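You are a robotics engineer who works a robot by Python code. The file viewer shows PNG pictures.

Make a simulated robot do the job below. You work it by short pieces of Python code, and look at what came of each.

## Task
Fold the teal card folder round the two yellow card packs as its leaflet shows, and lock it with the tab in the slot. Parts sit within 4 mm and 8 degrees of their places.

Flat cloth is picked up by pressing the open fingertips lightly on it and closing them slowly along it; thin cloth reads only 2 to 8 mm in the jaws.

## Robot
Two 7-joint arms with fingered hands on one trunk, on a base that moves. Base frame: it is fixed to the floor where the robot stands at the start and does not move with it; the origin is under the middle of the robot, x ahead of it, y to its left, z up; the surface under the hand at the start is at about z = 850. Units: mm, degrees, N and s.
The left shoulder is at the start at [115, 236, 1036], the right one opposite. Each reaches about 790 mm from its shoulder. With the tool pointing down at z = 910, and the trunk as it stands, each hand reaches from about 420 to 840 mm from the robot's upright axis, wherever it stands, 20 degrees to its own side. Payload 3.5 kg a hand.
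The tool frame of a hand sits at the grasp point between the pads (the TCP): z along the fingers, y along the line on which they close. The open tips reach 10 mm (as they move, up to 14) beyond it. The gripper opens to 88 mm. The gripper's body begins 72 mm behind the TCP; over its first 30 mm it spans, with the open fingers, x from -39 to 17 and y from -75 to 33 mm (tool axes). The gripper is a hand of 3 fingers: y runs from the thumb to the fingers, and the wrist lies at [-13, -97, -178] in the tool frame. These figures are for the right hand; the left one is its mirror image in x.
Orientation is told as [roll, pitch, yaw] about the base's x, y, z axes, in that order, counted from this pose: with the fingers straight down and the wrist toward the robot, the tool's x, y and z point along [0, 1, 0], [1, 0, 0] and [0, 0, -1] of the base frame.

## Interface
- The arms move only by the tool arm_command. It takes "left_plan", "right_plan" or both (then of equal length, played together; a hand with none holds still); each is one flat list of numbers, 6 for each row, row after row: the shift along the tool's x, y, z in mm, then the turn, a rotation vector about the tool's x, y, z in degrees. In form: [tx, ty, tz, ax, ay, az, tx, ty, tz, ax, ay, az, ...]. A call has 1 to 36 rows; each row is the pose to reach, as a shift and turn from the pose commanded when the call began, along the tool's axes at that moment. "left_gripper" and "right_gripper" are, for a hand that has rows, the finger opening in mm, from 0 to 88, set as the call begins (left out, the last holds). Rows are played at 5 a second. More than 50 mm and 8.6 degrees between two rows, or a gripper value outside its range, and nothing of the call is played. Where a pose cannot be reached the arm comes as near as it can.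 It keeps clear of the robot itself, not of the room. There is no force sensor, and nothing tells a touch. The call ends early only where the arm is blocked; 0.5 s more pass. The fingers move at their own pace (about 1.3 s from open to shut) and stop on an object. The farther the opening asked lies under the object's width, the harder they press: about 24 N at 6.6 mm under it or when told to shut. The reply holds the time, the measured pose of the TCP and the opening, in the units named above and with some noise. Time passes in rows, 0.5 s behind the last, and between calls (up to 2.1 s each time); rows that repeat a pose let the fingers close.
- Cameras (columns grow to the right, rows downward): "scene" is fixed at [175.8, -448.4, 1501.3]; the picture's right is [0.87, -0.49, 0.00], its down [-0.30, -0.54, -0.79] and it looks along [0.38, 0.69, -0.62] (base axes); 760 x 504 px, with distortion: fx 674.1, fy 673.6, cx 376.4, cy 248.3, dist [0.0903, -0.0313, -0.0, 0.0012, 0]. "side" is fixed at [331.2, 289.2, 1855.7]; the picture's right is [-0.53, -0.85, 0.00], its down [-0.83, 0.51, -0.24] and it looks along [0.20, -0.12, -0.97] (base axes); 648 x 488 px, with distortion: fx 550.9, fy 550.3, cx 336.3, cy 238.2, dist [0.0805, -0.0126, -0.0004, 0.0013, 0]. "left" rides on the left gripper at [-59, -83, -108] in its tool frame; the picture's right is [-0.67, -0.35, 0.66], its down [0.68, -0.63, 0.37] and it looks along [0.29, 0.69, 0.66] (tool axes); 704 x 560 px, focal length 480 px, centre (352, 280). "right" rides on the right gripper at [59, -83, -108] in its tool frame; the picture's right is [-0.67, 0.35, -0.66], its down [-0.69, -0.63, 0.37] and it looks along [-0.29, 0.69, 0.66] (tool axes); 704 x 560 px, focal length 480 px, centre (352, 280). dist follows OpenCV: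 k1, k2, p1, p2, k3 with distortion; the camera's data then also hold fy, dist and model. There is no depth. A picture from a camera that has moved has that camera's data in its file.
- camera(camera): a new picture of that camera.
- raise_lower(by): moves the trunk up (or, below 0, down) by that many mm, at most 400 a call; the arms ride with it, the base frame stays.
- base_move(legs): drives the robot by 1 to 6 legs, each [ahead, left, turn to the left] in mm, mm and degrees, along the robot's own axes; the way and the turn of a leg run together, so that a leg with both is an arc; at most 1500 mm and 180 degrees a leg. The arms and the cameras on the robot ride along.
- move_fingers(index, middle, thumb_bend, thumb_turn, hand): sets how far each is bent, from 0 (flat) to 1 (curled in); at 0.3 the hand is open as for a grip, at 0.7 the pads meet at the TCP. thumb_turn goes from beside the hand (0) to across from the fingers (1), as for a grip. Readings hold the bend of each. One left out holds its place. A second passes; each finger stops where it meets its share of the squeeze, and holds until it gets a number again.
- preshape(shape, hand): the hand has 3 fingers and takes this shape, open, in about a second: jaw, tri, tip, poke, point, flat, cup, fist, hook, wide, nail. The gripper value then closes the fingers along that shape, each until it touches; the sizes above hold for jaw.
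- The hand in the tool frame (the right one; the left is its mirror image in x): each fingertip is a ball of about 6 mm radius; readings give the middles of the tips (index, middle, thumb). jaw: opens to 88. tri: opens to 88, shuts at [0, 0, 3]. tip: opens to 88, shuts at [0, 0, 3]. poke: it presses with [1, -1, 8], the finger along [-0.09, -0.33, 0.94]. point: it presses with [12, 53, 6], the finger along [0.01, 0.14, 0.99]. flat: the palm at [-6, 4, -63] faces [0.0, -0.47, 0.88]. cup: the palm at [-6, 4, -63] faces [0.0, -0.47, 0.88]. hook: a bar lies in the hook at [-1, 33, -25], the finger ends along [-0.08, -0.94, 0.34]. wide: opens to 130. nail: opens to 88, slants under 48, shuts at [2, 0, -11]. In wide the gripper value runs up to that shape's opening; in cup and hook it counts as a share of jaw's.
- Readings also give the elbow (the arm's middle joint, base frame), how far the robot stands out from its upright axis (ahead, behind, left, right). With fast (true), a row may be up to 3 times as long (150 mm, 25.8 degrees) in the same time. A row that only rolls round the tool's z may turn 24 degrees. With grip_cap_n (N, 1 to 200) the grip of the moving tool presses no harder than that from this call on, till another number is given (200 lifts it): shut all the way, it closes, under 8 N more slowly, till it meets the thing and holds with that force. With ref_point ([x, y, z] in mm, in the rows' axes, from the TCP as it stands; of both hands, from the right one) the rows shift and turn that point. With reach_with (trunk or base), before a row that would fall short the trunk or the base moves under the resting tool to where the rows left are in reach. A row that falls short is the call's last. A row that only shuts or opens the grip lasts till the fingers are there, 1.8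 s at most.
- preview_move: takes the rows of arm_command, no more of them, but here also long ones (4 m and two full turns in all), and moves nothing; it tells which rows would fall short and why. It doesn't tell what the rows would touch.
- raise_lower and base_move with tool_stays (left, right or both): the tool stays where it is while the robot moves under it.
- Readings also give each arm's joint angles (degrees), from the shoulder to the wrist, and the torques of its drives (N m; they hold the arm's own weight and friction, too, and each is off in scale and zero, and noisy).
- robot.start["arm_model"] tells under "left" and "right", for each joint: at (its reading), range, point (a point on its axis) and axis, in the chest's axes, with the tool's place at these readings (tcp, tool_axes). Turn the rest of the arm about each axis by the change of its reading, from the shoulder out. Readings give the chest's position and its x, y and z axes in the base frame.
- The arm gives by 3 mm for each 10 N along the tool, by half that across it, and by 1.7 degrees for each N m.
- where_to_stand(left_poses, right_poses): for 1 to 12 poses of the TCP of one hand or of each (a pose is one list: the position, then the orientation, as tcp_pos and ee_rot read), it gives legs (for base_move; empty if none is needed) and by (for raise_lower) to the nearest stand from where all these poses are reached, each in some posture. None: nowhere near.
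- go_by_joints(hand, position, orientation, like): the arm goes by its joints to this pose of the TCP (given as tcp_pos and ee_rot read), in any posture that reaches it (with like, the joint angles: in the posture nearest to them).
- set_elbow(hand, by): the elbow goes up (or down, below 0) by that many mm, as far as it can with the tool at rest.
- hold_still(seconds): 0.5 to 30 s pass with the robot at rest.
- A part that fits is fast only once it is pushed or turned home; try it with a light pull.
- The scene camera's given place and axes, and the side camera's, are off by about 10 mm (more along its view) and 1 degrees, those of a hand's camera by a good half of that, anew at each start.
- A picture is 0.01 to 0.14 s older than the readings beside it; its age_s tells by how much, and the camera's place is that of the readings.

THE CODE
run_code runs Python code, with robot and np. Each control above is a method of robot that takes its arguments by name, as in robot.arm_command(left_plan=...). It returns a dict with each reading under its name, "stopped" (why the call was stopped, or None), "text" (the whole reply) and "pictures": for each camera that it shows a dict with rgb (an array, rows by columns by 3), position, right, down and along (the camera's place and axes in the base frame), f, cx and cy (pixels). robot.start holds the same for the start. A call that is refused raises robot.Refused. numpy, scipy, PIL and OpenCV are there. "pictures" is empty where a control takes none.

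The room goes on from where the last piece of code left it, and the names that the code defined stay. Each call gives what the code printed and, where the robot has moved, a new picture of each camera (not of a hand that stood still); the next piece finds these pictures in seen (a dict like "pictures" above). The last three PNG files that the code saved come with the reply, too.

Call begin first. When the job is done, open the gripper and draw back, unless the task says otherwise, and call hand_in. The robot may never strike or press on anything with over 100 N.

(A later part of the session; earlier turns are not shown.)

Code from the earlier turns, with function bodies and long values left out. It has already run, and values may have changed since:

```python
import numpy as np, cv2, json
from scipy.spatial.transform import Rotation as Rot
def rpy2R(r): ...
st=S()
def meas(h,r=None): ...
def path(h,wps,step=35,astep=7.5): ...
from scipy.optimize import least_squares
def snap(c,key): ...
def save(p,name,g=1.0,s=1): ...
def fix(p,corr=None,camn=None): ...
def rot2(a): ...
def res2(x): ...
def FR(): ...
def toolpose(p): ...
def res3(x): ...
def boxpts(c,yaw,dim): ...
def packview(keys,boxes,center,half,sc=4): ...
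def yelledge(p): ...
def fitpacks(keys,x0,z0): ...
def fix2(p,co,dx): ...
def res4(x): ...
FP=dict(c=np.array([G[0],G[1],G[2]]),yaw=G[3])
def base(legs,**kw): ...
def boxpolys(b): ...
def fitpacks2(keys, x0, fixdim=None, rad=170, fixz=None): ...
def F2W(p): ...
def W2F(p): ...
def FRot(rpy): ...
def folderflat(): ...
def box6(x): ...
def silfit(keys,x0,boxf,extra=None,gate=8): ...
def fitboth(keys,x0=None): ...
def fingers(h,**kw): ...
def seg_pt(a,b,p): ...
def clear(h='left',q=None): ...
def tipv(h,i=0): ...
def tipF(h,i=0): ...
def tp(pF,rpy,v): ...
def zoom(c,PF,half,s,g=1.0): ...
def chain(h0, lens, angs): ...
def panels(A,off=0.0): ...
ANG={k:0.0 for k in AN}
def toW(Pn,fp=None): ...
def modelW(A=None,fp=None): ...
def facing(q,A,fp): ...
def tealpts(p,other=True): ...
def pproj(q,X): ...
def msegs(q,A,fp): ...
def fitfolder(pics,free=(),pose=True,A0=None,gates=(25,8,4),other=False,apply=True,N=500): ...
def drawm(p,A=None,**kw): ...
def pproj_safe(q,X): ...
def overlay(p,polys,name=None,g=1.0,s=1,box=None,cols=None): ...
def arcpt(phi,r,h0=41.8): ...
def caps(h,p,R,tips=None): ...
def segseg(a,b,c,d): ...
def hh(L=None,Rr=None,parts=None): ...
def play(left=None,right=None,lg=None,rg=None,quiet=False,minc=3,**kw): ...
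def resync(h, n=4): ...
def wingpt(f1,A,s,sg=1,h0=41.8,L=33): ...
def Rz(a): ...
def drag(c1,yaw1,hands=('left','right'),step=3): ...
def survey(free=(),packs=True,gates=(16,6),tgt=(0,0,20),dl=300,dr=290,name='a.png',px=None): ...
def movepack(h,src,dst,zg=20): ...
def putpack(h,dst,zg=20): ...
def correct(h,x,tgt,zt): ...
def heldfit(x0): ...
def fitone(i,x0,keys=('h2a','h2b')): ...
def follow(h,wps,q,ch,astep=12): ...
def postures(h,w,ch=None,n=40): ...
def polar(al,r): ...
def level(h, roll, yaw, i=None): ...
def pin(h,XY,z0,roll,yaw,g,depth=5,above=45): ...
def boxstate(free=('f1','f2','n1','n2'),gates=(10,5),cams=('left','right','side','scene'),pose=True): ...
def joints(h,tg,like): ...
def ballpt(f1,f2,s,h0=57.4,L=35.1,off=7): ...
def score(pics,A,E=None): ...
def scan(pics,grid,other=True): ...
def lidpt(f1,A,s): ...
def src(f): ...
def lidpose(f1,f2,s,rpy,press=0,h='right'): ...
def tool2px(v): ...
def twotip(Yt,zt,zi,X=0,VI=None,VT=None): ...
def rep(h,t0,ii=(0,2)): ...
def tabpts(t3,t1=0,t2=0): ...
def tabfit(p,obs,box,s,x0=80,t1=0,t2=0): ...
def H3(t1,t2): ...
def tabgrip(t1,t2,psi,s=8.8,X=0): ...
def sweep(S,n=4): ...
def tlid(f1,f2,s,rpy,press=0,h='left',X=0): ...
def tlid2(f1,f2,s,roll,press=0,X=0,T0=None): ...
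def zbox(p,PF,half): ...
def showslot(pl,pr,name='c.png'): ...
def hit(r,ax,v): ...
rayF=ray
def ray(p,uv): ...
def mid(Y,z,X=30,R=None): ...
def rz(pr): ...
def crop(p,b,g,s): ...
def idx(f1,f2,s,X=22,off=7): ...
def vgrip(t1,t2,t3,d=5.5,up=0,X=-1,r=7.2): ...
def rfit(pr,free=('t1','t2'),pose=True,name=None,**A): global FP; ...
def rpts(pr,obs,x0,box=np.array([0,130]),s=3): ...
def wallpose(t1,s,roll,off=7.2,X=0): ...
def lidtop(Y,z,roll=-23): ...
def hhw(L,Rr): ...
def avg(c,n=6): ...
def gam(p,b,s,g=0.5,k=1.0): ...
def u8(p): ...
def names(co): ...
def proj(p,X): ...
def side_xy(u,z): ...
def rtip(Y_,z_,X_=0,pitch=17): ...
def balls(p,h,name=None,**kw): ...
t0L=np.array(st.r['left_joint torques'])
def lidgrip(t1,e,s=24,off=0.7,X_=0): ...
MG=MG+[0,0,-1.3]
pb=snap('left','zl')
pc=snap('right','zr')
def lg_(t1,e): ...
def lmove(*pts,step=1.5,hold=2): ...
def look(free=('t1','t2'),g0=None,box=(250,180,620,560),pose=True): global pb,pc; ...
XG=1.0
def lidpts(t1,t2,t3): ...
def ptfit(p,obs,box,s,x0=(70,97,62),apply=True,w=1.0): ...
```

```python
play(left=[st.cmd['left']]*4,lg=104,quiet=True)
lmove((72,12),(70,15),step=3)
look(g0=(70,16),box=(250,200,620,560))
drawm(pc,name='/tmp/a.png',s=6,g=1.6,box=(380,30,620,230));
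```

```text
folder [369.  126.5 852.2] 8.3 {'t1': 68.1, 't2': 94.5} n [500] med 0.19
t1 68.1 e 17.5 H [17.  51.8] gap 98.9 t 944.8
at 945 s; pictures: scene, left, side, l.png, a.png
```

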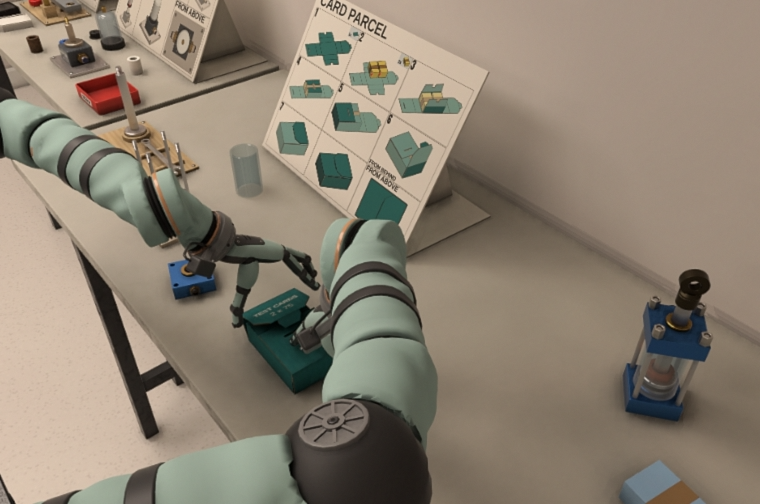

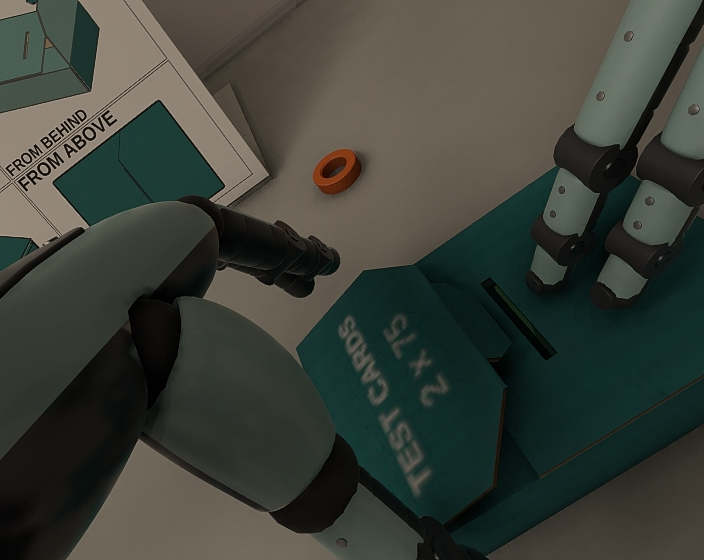

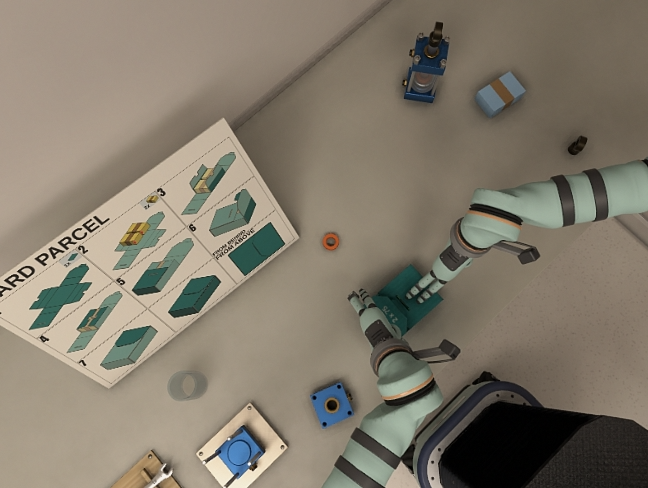

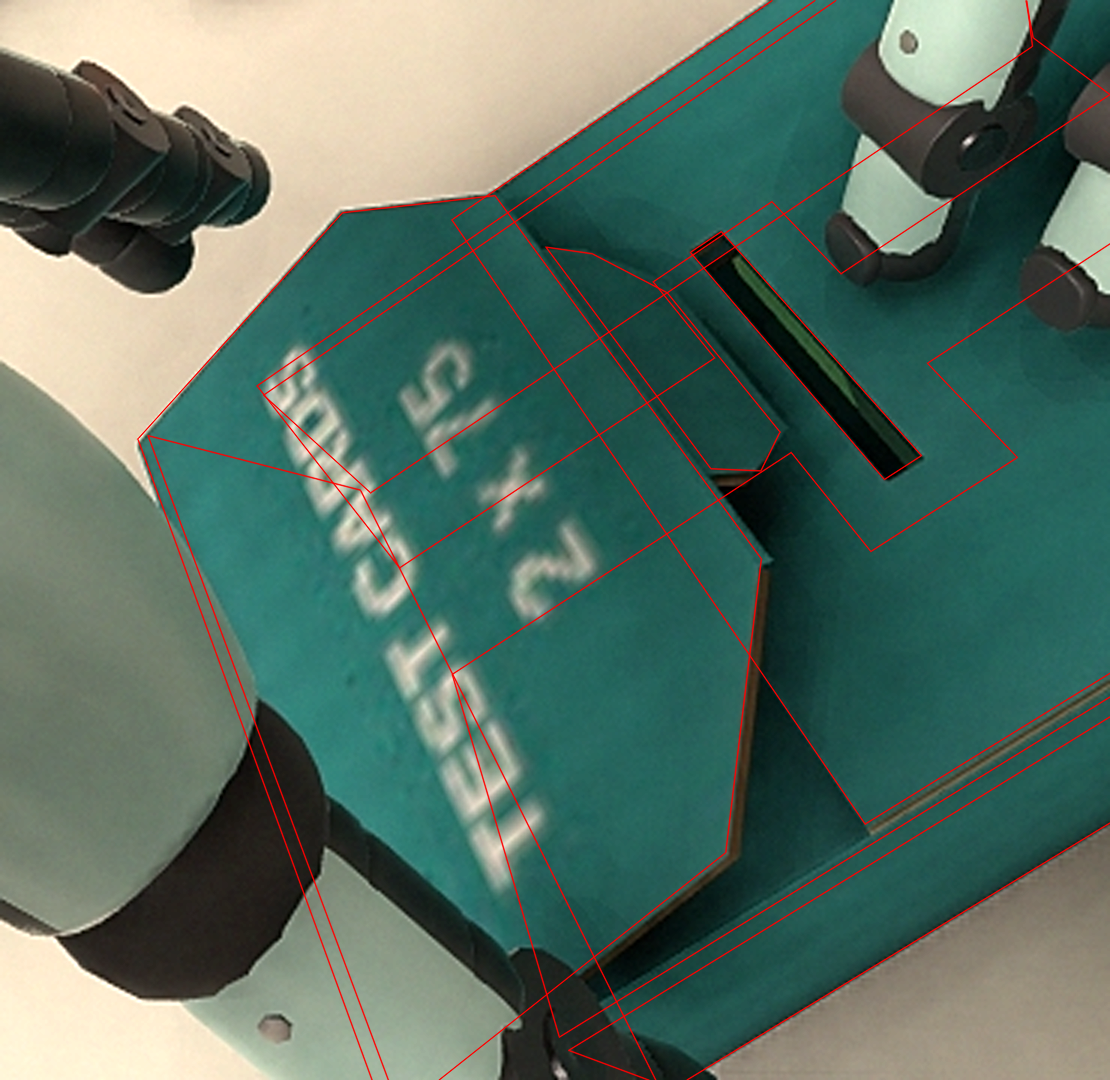

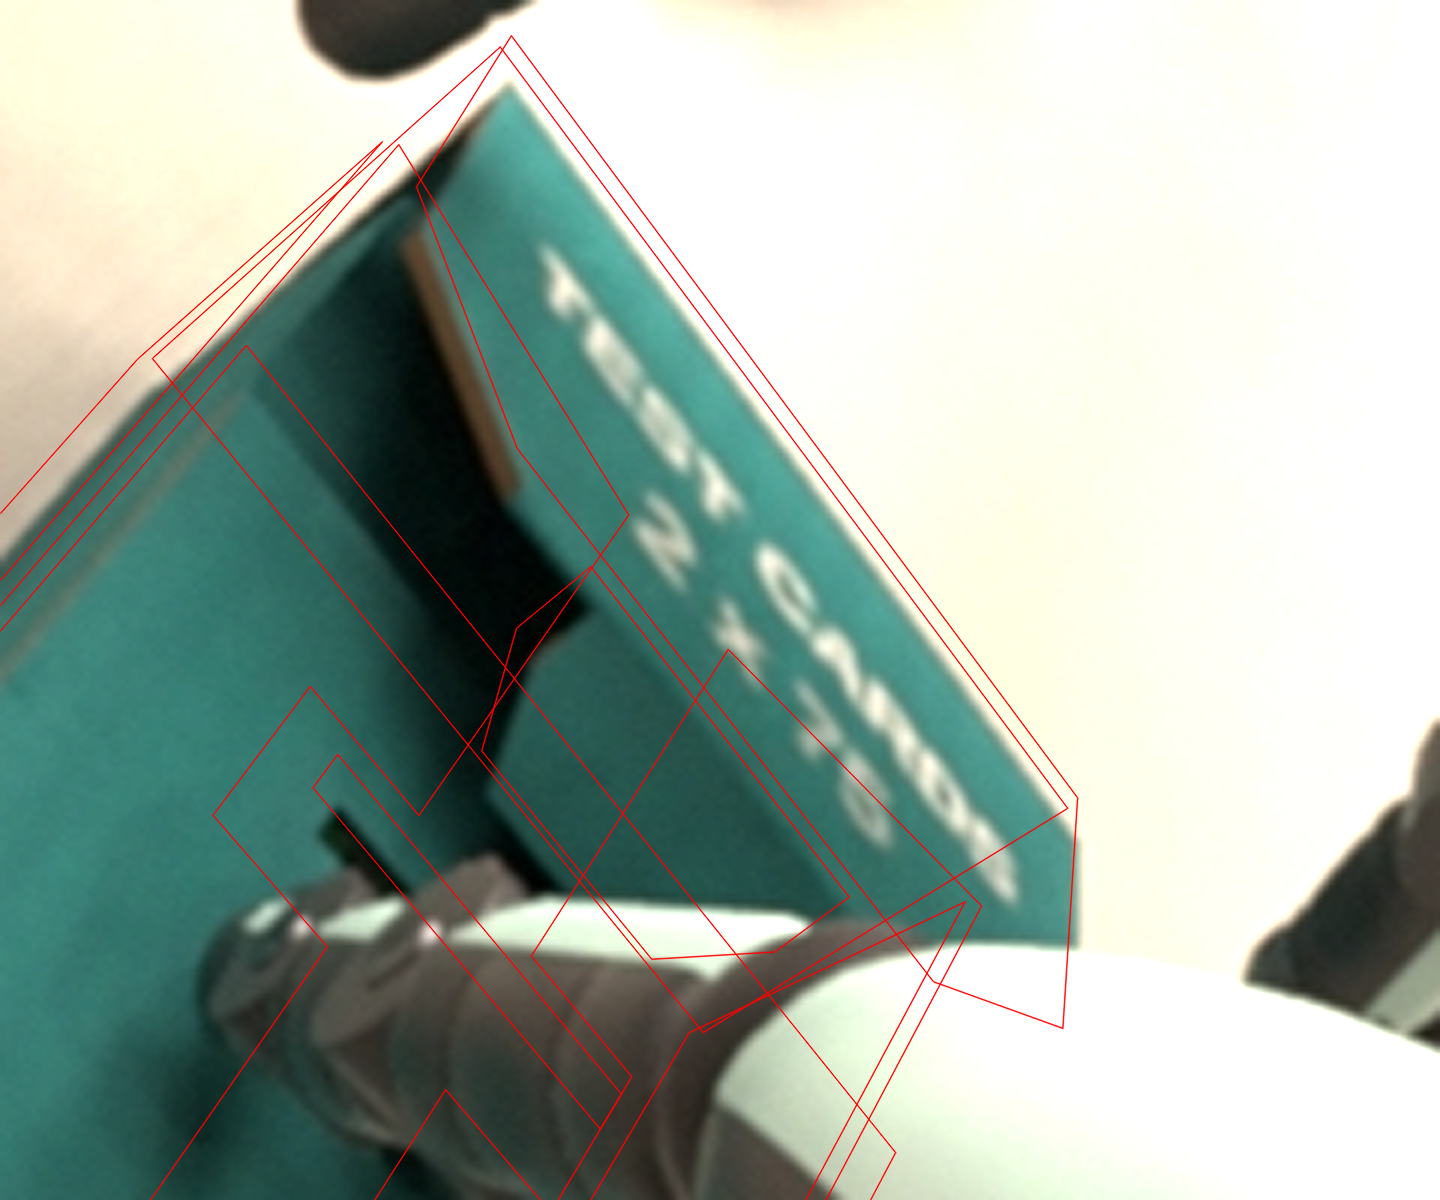

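```python
def lidgrip(t1,e,s=24,off=0.7,X_=0):
    a1,ee=np.radians([t1,e]);Y_=57.4+38.4*np.cos(a1)-s*np.cos(ee)+off*np.sin(ee);z_=-1+38.4*np.sin(a1)+s*np.sin(ee)+off*np.cos(ee)
    R_=FR()@Rot.from_euler('x',-e,degrees=True).as_matrix()@rpy2R([0,-1.4,0])
    return tp([X_,Y_,z_],R_,MG)
MG=MG+[0,0,-2.3];XG=1.5
RC0=st.cmd['right']
lmove((68.1,17.5),step=2);t0L=np.array(st.r['left_joint torques'])
play(left=[st.cmd['left']]*10,lg=70,grip_cap_n=9,quiet=True);rep('left',t0L,(0,1,2));print(st.r['left_fingertips'],meas('left')[0]-st.cmd['left'][0])
look(g0=(68,17),box=(250,200,620,560))
```

```text
[[43.7, 44.1, 41.2], [45.4, 56.6, 35.8], [-48.2, 47.5, 39.4]] [-0.1  0.2 -0.4  0.2  0.1  0.  -0.1]
[[-4.7, 42.2, 3.3], [8.8, 43.9, 4.8], [-0.4, -49.7, 1.7]] [-0.7  1.   0.2]
folder [370.  124.5 852.2] 8.9 {'t1': 64.0, 't2': 97.2} n [500] med 0.3
t1 64.0 e 18.8 H [19.9 52. ] gap 76.6 t 949.2
at 949 s; pictures: scene, left, side, l.png, a.png
```

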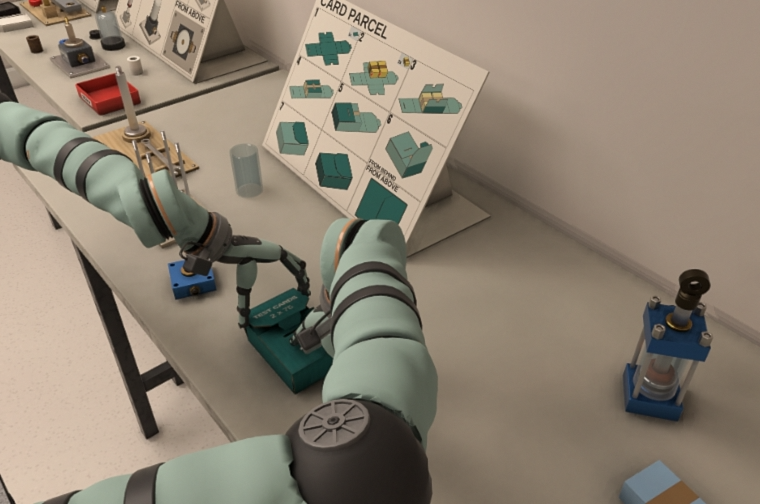

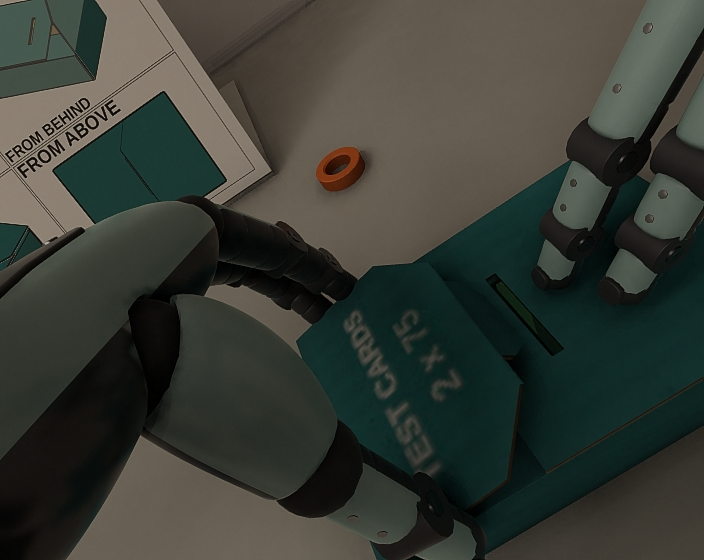

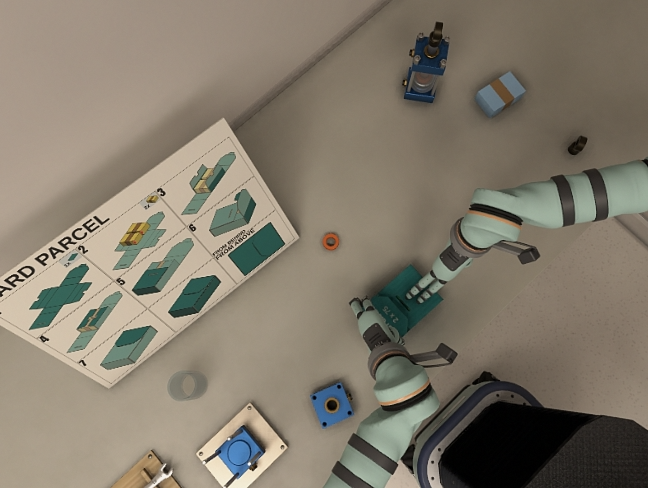

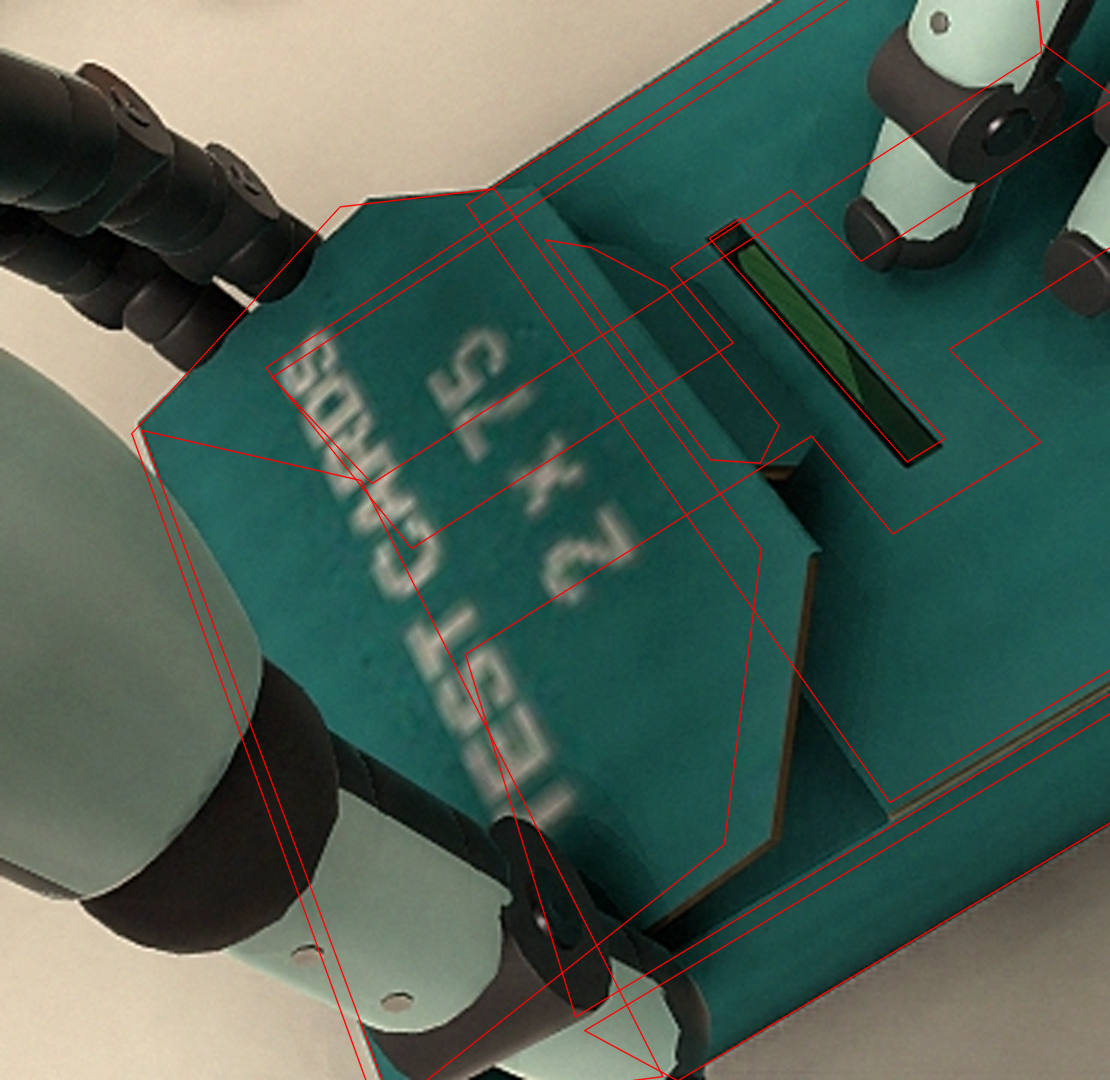

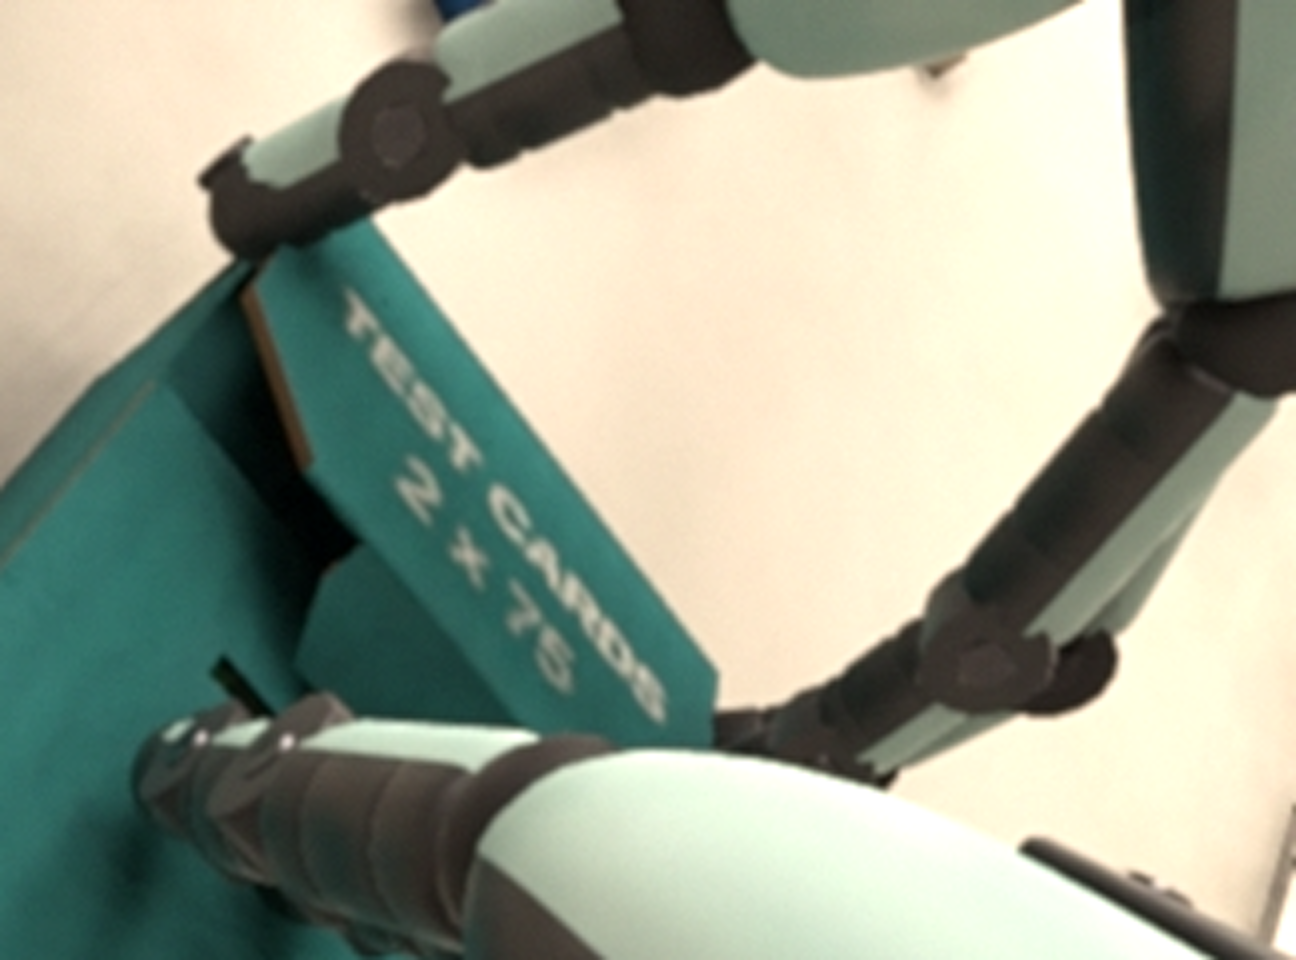

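```python
ptfit(pb,dict(sf=(533,187),sn=(812,549),cn=(772,838),cf=(368,201),rf=(139,426),tn=(812,437)),(250,200),3,x0=(70,97,72))
fitfolder([pb],('t1','t2'),gates=(4,2),other=True)
pa_=avg('left',4)
balls(u8(pa_),'left','/tmp/l.png',g=3.5,s=8,box=(260,230,400,360));
save(gam(pa_,(260,230,400,360),8,0.5,3),'/tmp/a.png')
ps_=avg('scene',4);save(gam(ps_,(220,250,350,400),8,0.7,1.5),'/tmp/s.png')
```

```text
t1 68.3 t2 96.7 t3 75.1 e 15.0 H [16.2 49.6] off [-1.2  0.2  0.3] res [ 0.3  0.9 -1.2 -1.4 -0.4  0.6  0.5  0.5  1.5 -0.8  0.4  0.4]
folder [370.  124.4 852.2] 8.8 {'t1': 66.5, 't2': 97.8} n [500] med 0.31
at 949 s; pictures: l.png, a.png, s.png
```

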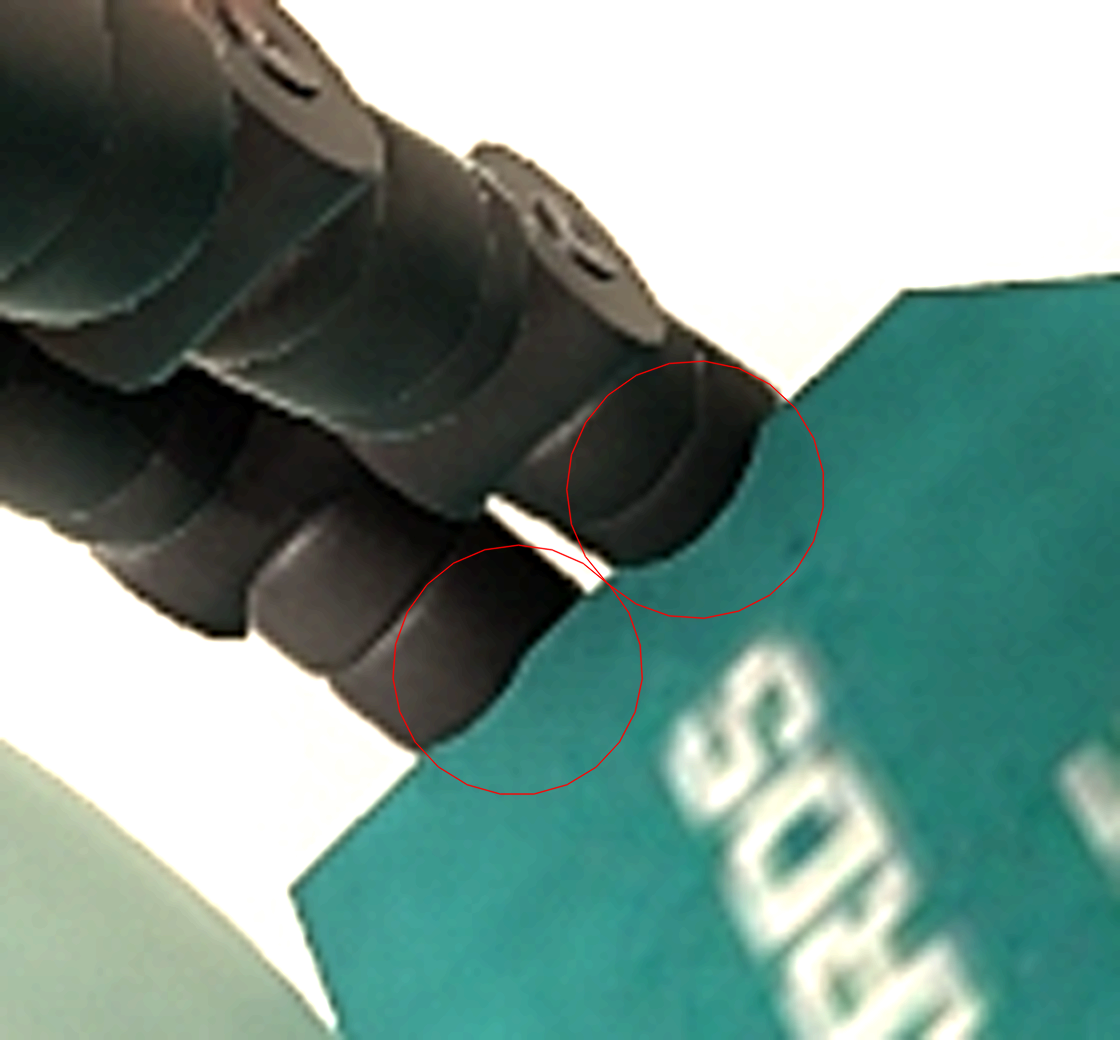

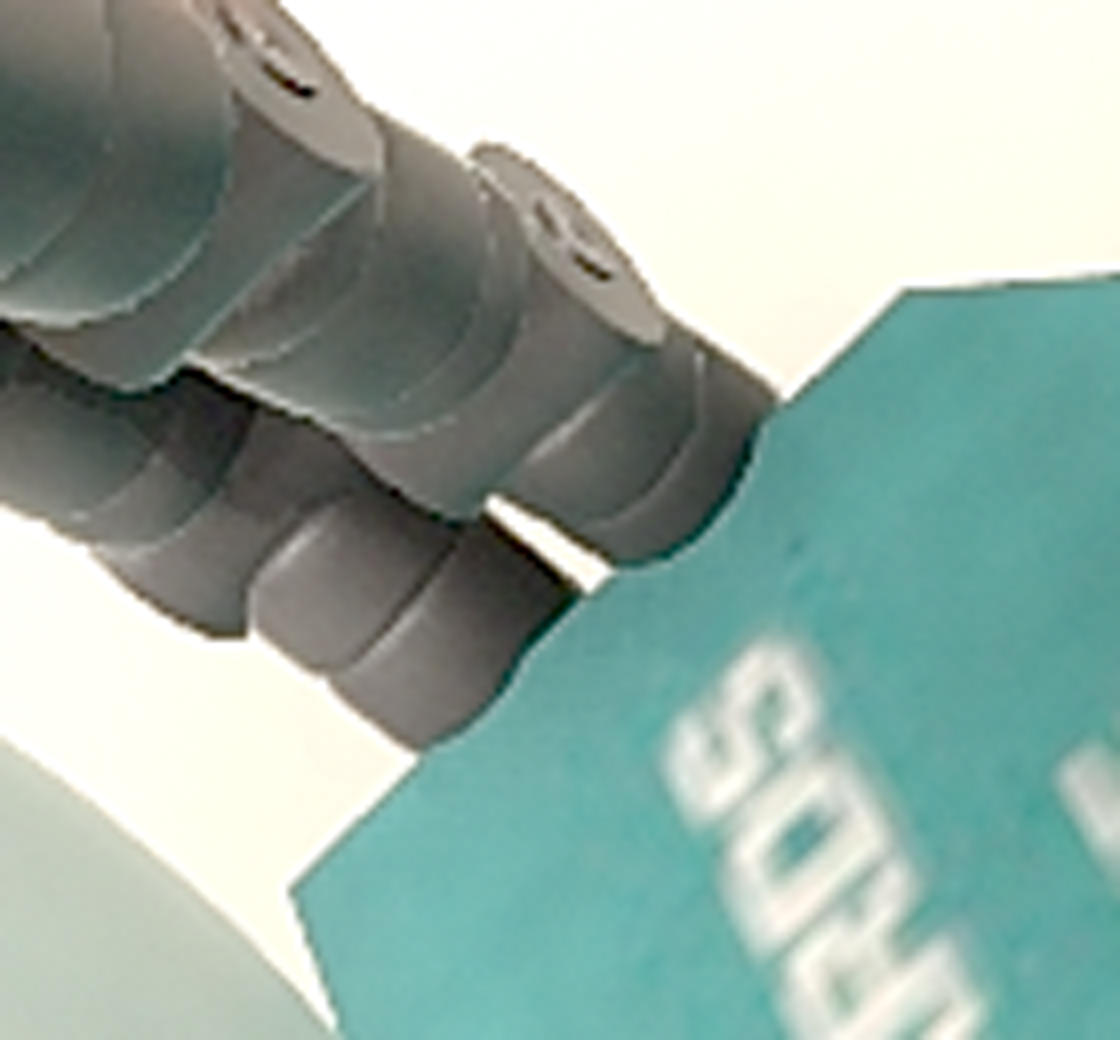

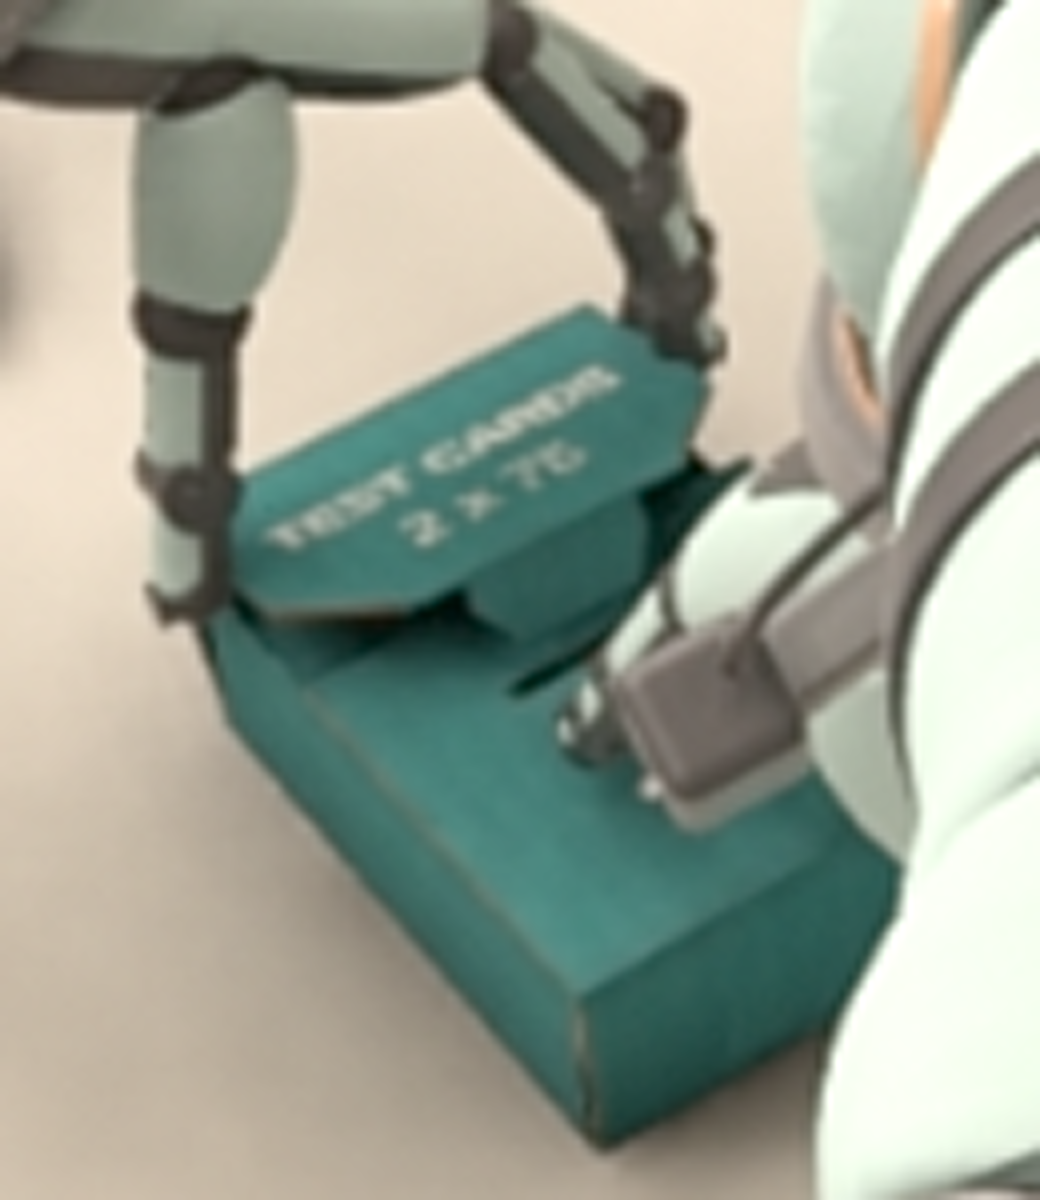

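```python
FP['c']=np.array([369.3,126.0,852.2]);FP['yaw']=8.4;FPG=dict(c=np.array([369.0,126.5,852.2]),yaw=8.3)
def lg_(t1,e):
    global FP
    old=dict(FP);FP.update(FPG)
    w=lidgrip(t1,e,X_=XG);FP.update(old);return w
print(np.round(lg_(68.1,17.5)[0]-st.cmd['left'][0],2))
lmove((75,17.5),(82,17.5));rep('left',t0L,(0,1,2))
def look2(box=(250,200,620,560),rbox=(400,50,600,230)):
    global pb,pc
    pb=u8(avg('left',3));pc=u8(avg('right',4))
    save(gam(pb,box,3,0.7,2.5),'/tmp/l.png');save(gam(pc,rbox,6,0.7,1.6),'/tmp/a.png');print('gap',st.r['left_finger_gap'],'t',st.r['time_s'])
look2()
```

```text
[0. 0. 0.]
[[43.4, 33.3, 43.4], [44.3, 46.4, 39.0], [-49.1, 37.1, 40.7]] [ 0.2 -0.9 -0.3  0.5  0.2  0.1  0. ]
gap 79.4 t 951.8
at 952 s; pictures: scene, left, side, l.png, a.png
```

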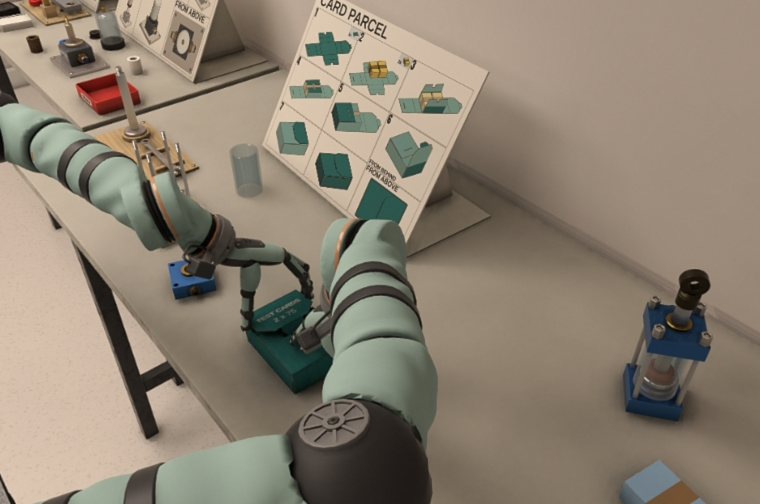

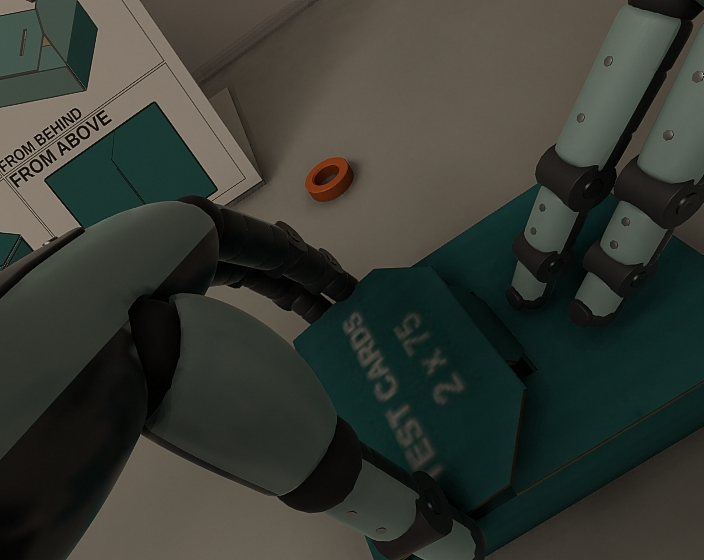

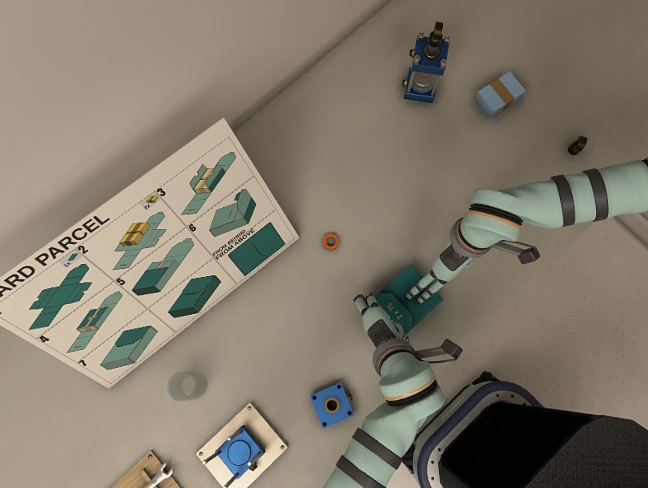

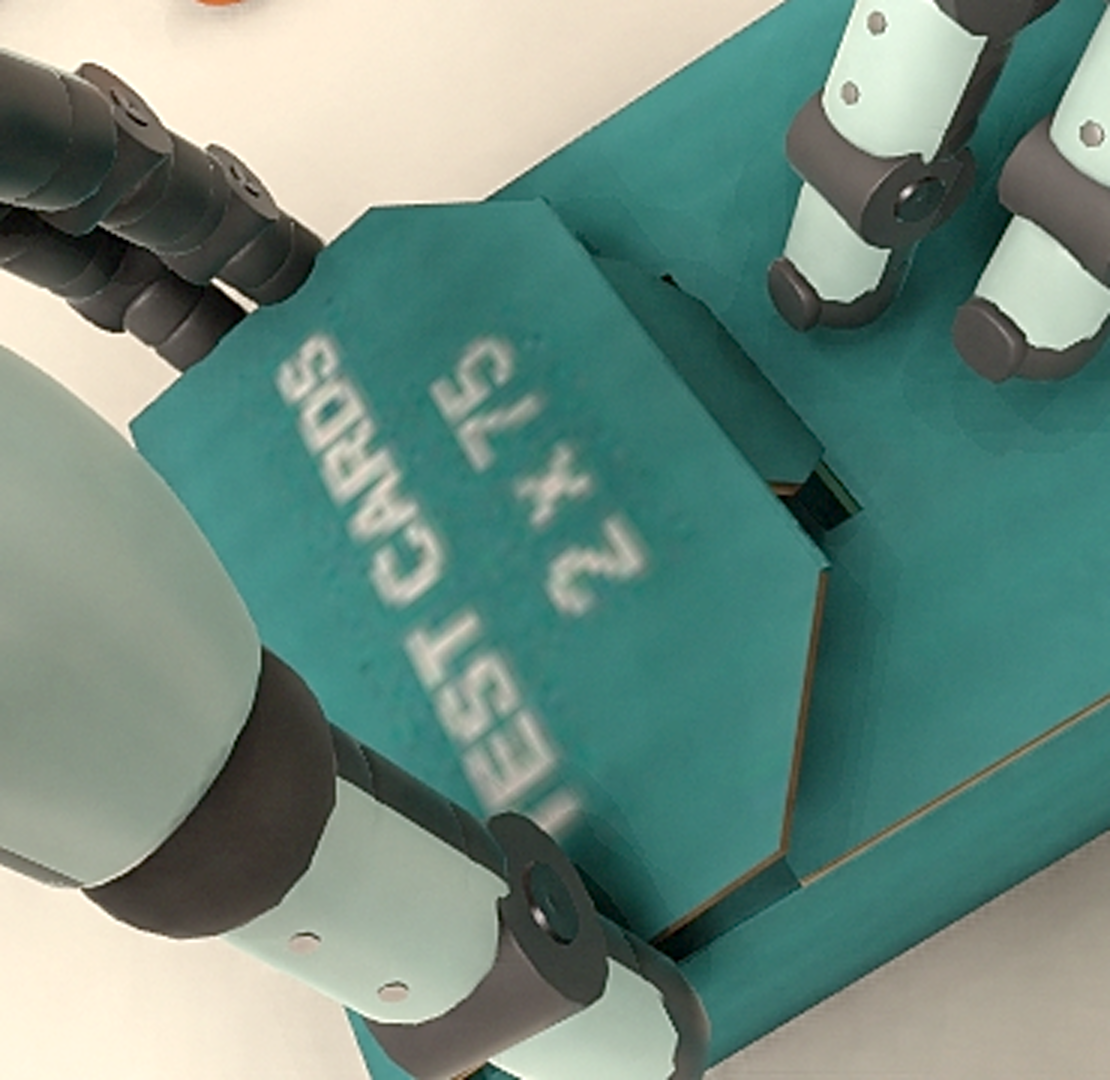

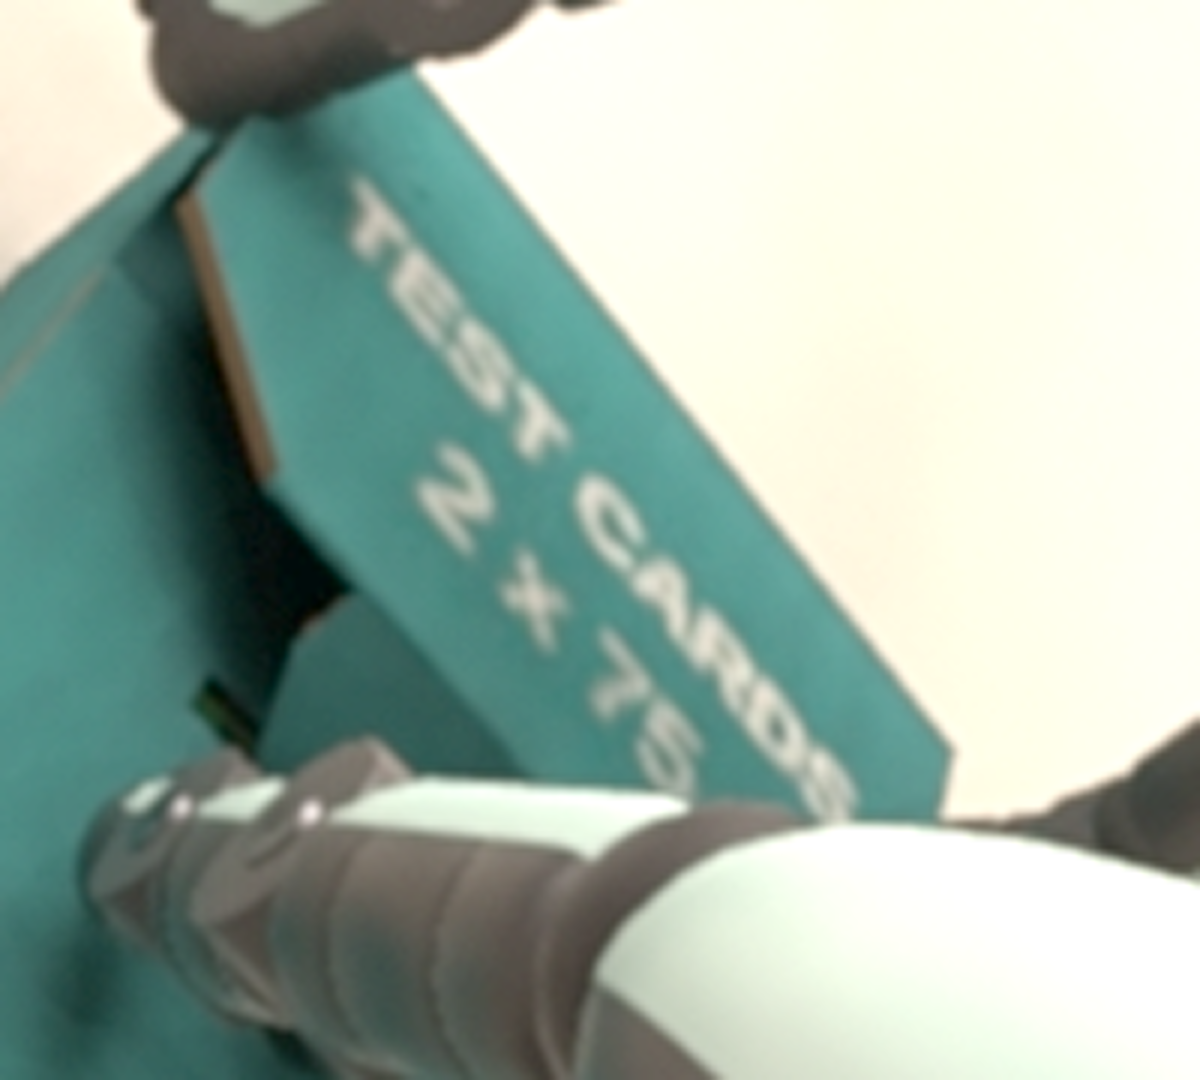

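```python
def allpts(t1,t2,t3,s1=90.5,s2=89.3):
    P=lidpts(t1,t2,t3);c=chain(57.4,[35.1,80],[s1,s2])
    f=lambda s,x:np.array([x,-c(1,s,2)[0],c(1,s,2)[1]])
    P.update(an=f(56,-17.3),bn=f(60.1,-17.3),af=f(56,17.3),bf=f(60.1,17.3),en=f(80,-41.9),ef=f(80,41.9),wn=f(0,-41.9),wf=f(0,41.9))
    a2,a3=np.radians([t1+t2,t1+t2+t3]);h=np.r_[0,H3(t1,t2)]
    for k,x in(('mn',-15.8),('mf',15.8)): P[k]=h+6.4*np.array([0,np.cos(a3),np.sin(a3)])+np.array([x,np.sin(a3),-np.cos(a3)])
    return P
def ptfit2(p,obs,box,s,x0=(80,86,72),wt=0.4,wr=1.0,apply=True,fixed=()):
    q_=fix(p)
    def f(x):
        P=allpts(*x[:3]);r=[];Rr=Rot.from_rotvec(np.radians(x[6:9])).as_matrix()
        for k,u in obs.items(): r+=list(proj(q_,F2W(Rr@(P[k]-[0,10,38])+[0,10,38]+x[3:6]))-((np.array(u)+0.5)/s-0.5+box[:2]))
        return np.r_[r,wt*x[3:6],wr*x[6:9],[(10 if i in fixed else 0.01)*(x[i]-x0[i]) for i in range(3)]]
    r=least_squares(f,list(x0)+[0]*6);x=r.x;sd=np.sqrt(np.diag(np.linalg.inv(r.jac.T@r.jac)))*0.6
    print('t1 %.1f t2 %.1f t3 %.1f e %.1f'%(x[0],x[1],x[2],180-x[0]-x[1]),'sd',sd[:3].round(1),'H',H3(*x[:2]).round(1),'off',x[3:].round(1),'rms %.2f'%np.sqrt(np.mean(r.fun[:2*len(obs)]**2)))
    if apply: ANG.update(t1=x[0],t2=x[1],t3=x[2])
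    return x
x_=ptfit2(pb,dict(sf=(541,199),sn=(822,562),cn=(781,849),cf=(371,208),rf=(131,426),tn=(823,445),mn=(803,484),an=(862,508),bn=(828,531),en=(801,885)),(250,200),3)
x_=ptfit2(pc,dict(sn=(281,472),cn=(198,188),rf=(955,750),mn=(298,634),an=(190,703),bn=(213,680),en=(116,266)),(400,50),6,apply=False,wt=0.2)
r_=rayF(pb,(250,200),3,(775,300));print('nail',hit(r_,2,43),hit(r_,2,41))
```

```text
t1 82.4 t2 86.6 t3 70.6 e 11.0 sd [0.2 0.4 1. ] H [ 6.2 48. ] off [-2.1 -0.5  1.4 -0.7 -1.   0.9] rms 0.78
t1 80.3 t2 89.8 t3 102.9 e 9.9 sd [1.2 1.8 4.6] H [ 7.3 46.7] off [ 0.8 -2.6  1.2 -0.6 -0.8  0.1] rms 0.64
nail [ 1.4 -7.3 43. ] [ 2.7 -7.7 41. ]
at 952 s; pictures: none, as the robot has not moved
```

```python
lmove((81,22.5),step=1);rep('left',t0L,(0,1,2))
look2()
```

```text
[[44.1, 36.6, 44.3], [44.9, 49.2, 38.6], [-48.7, 40.6, 42.8]] [-0.2  0.7  0.   0.  -0.1  0.1 -0.1]
gap 79.2 t 953.5
at 954 s; pictures: scene, left, side, l.png, a.png
```

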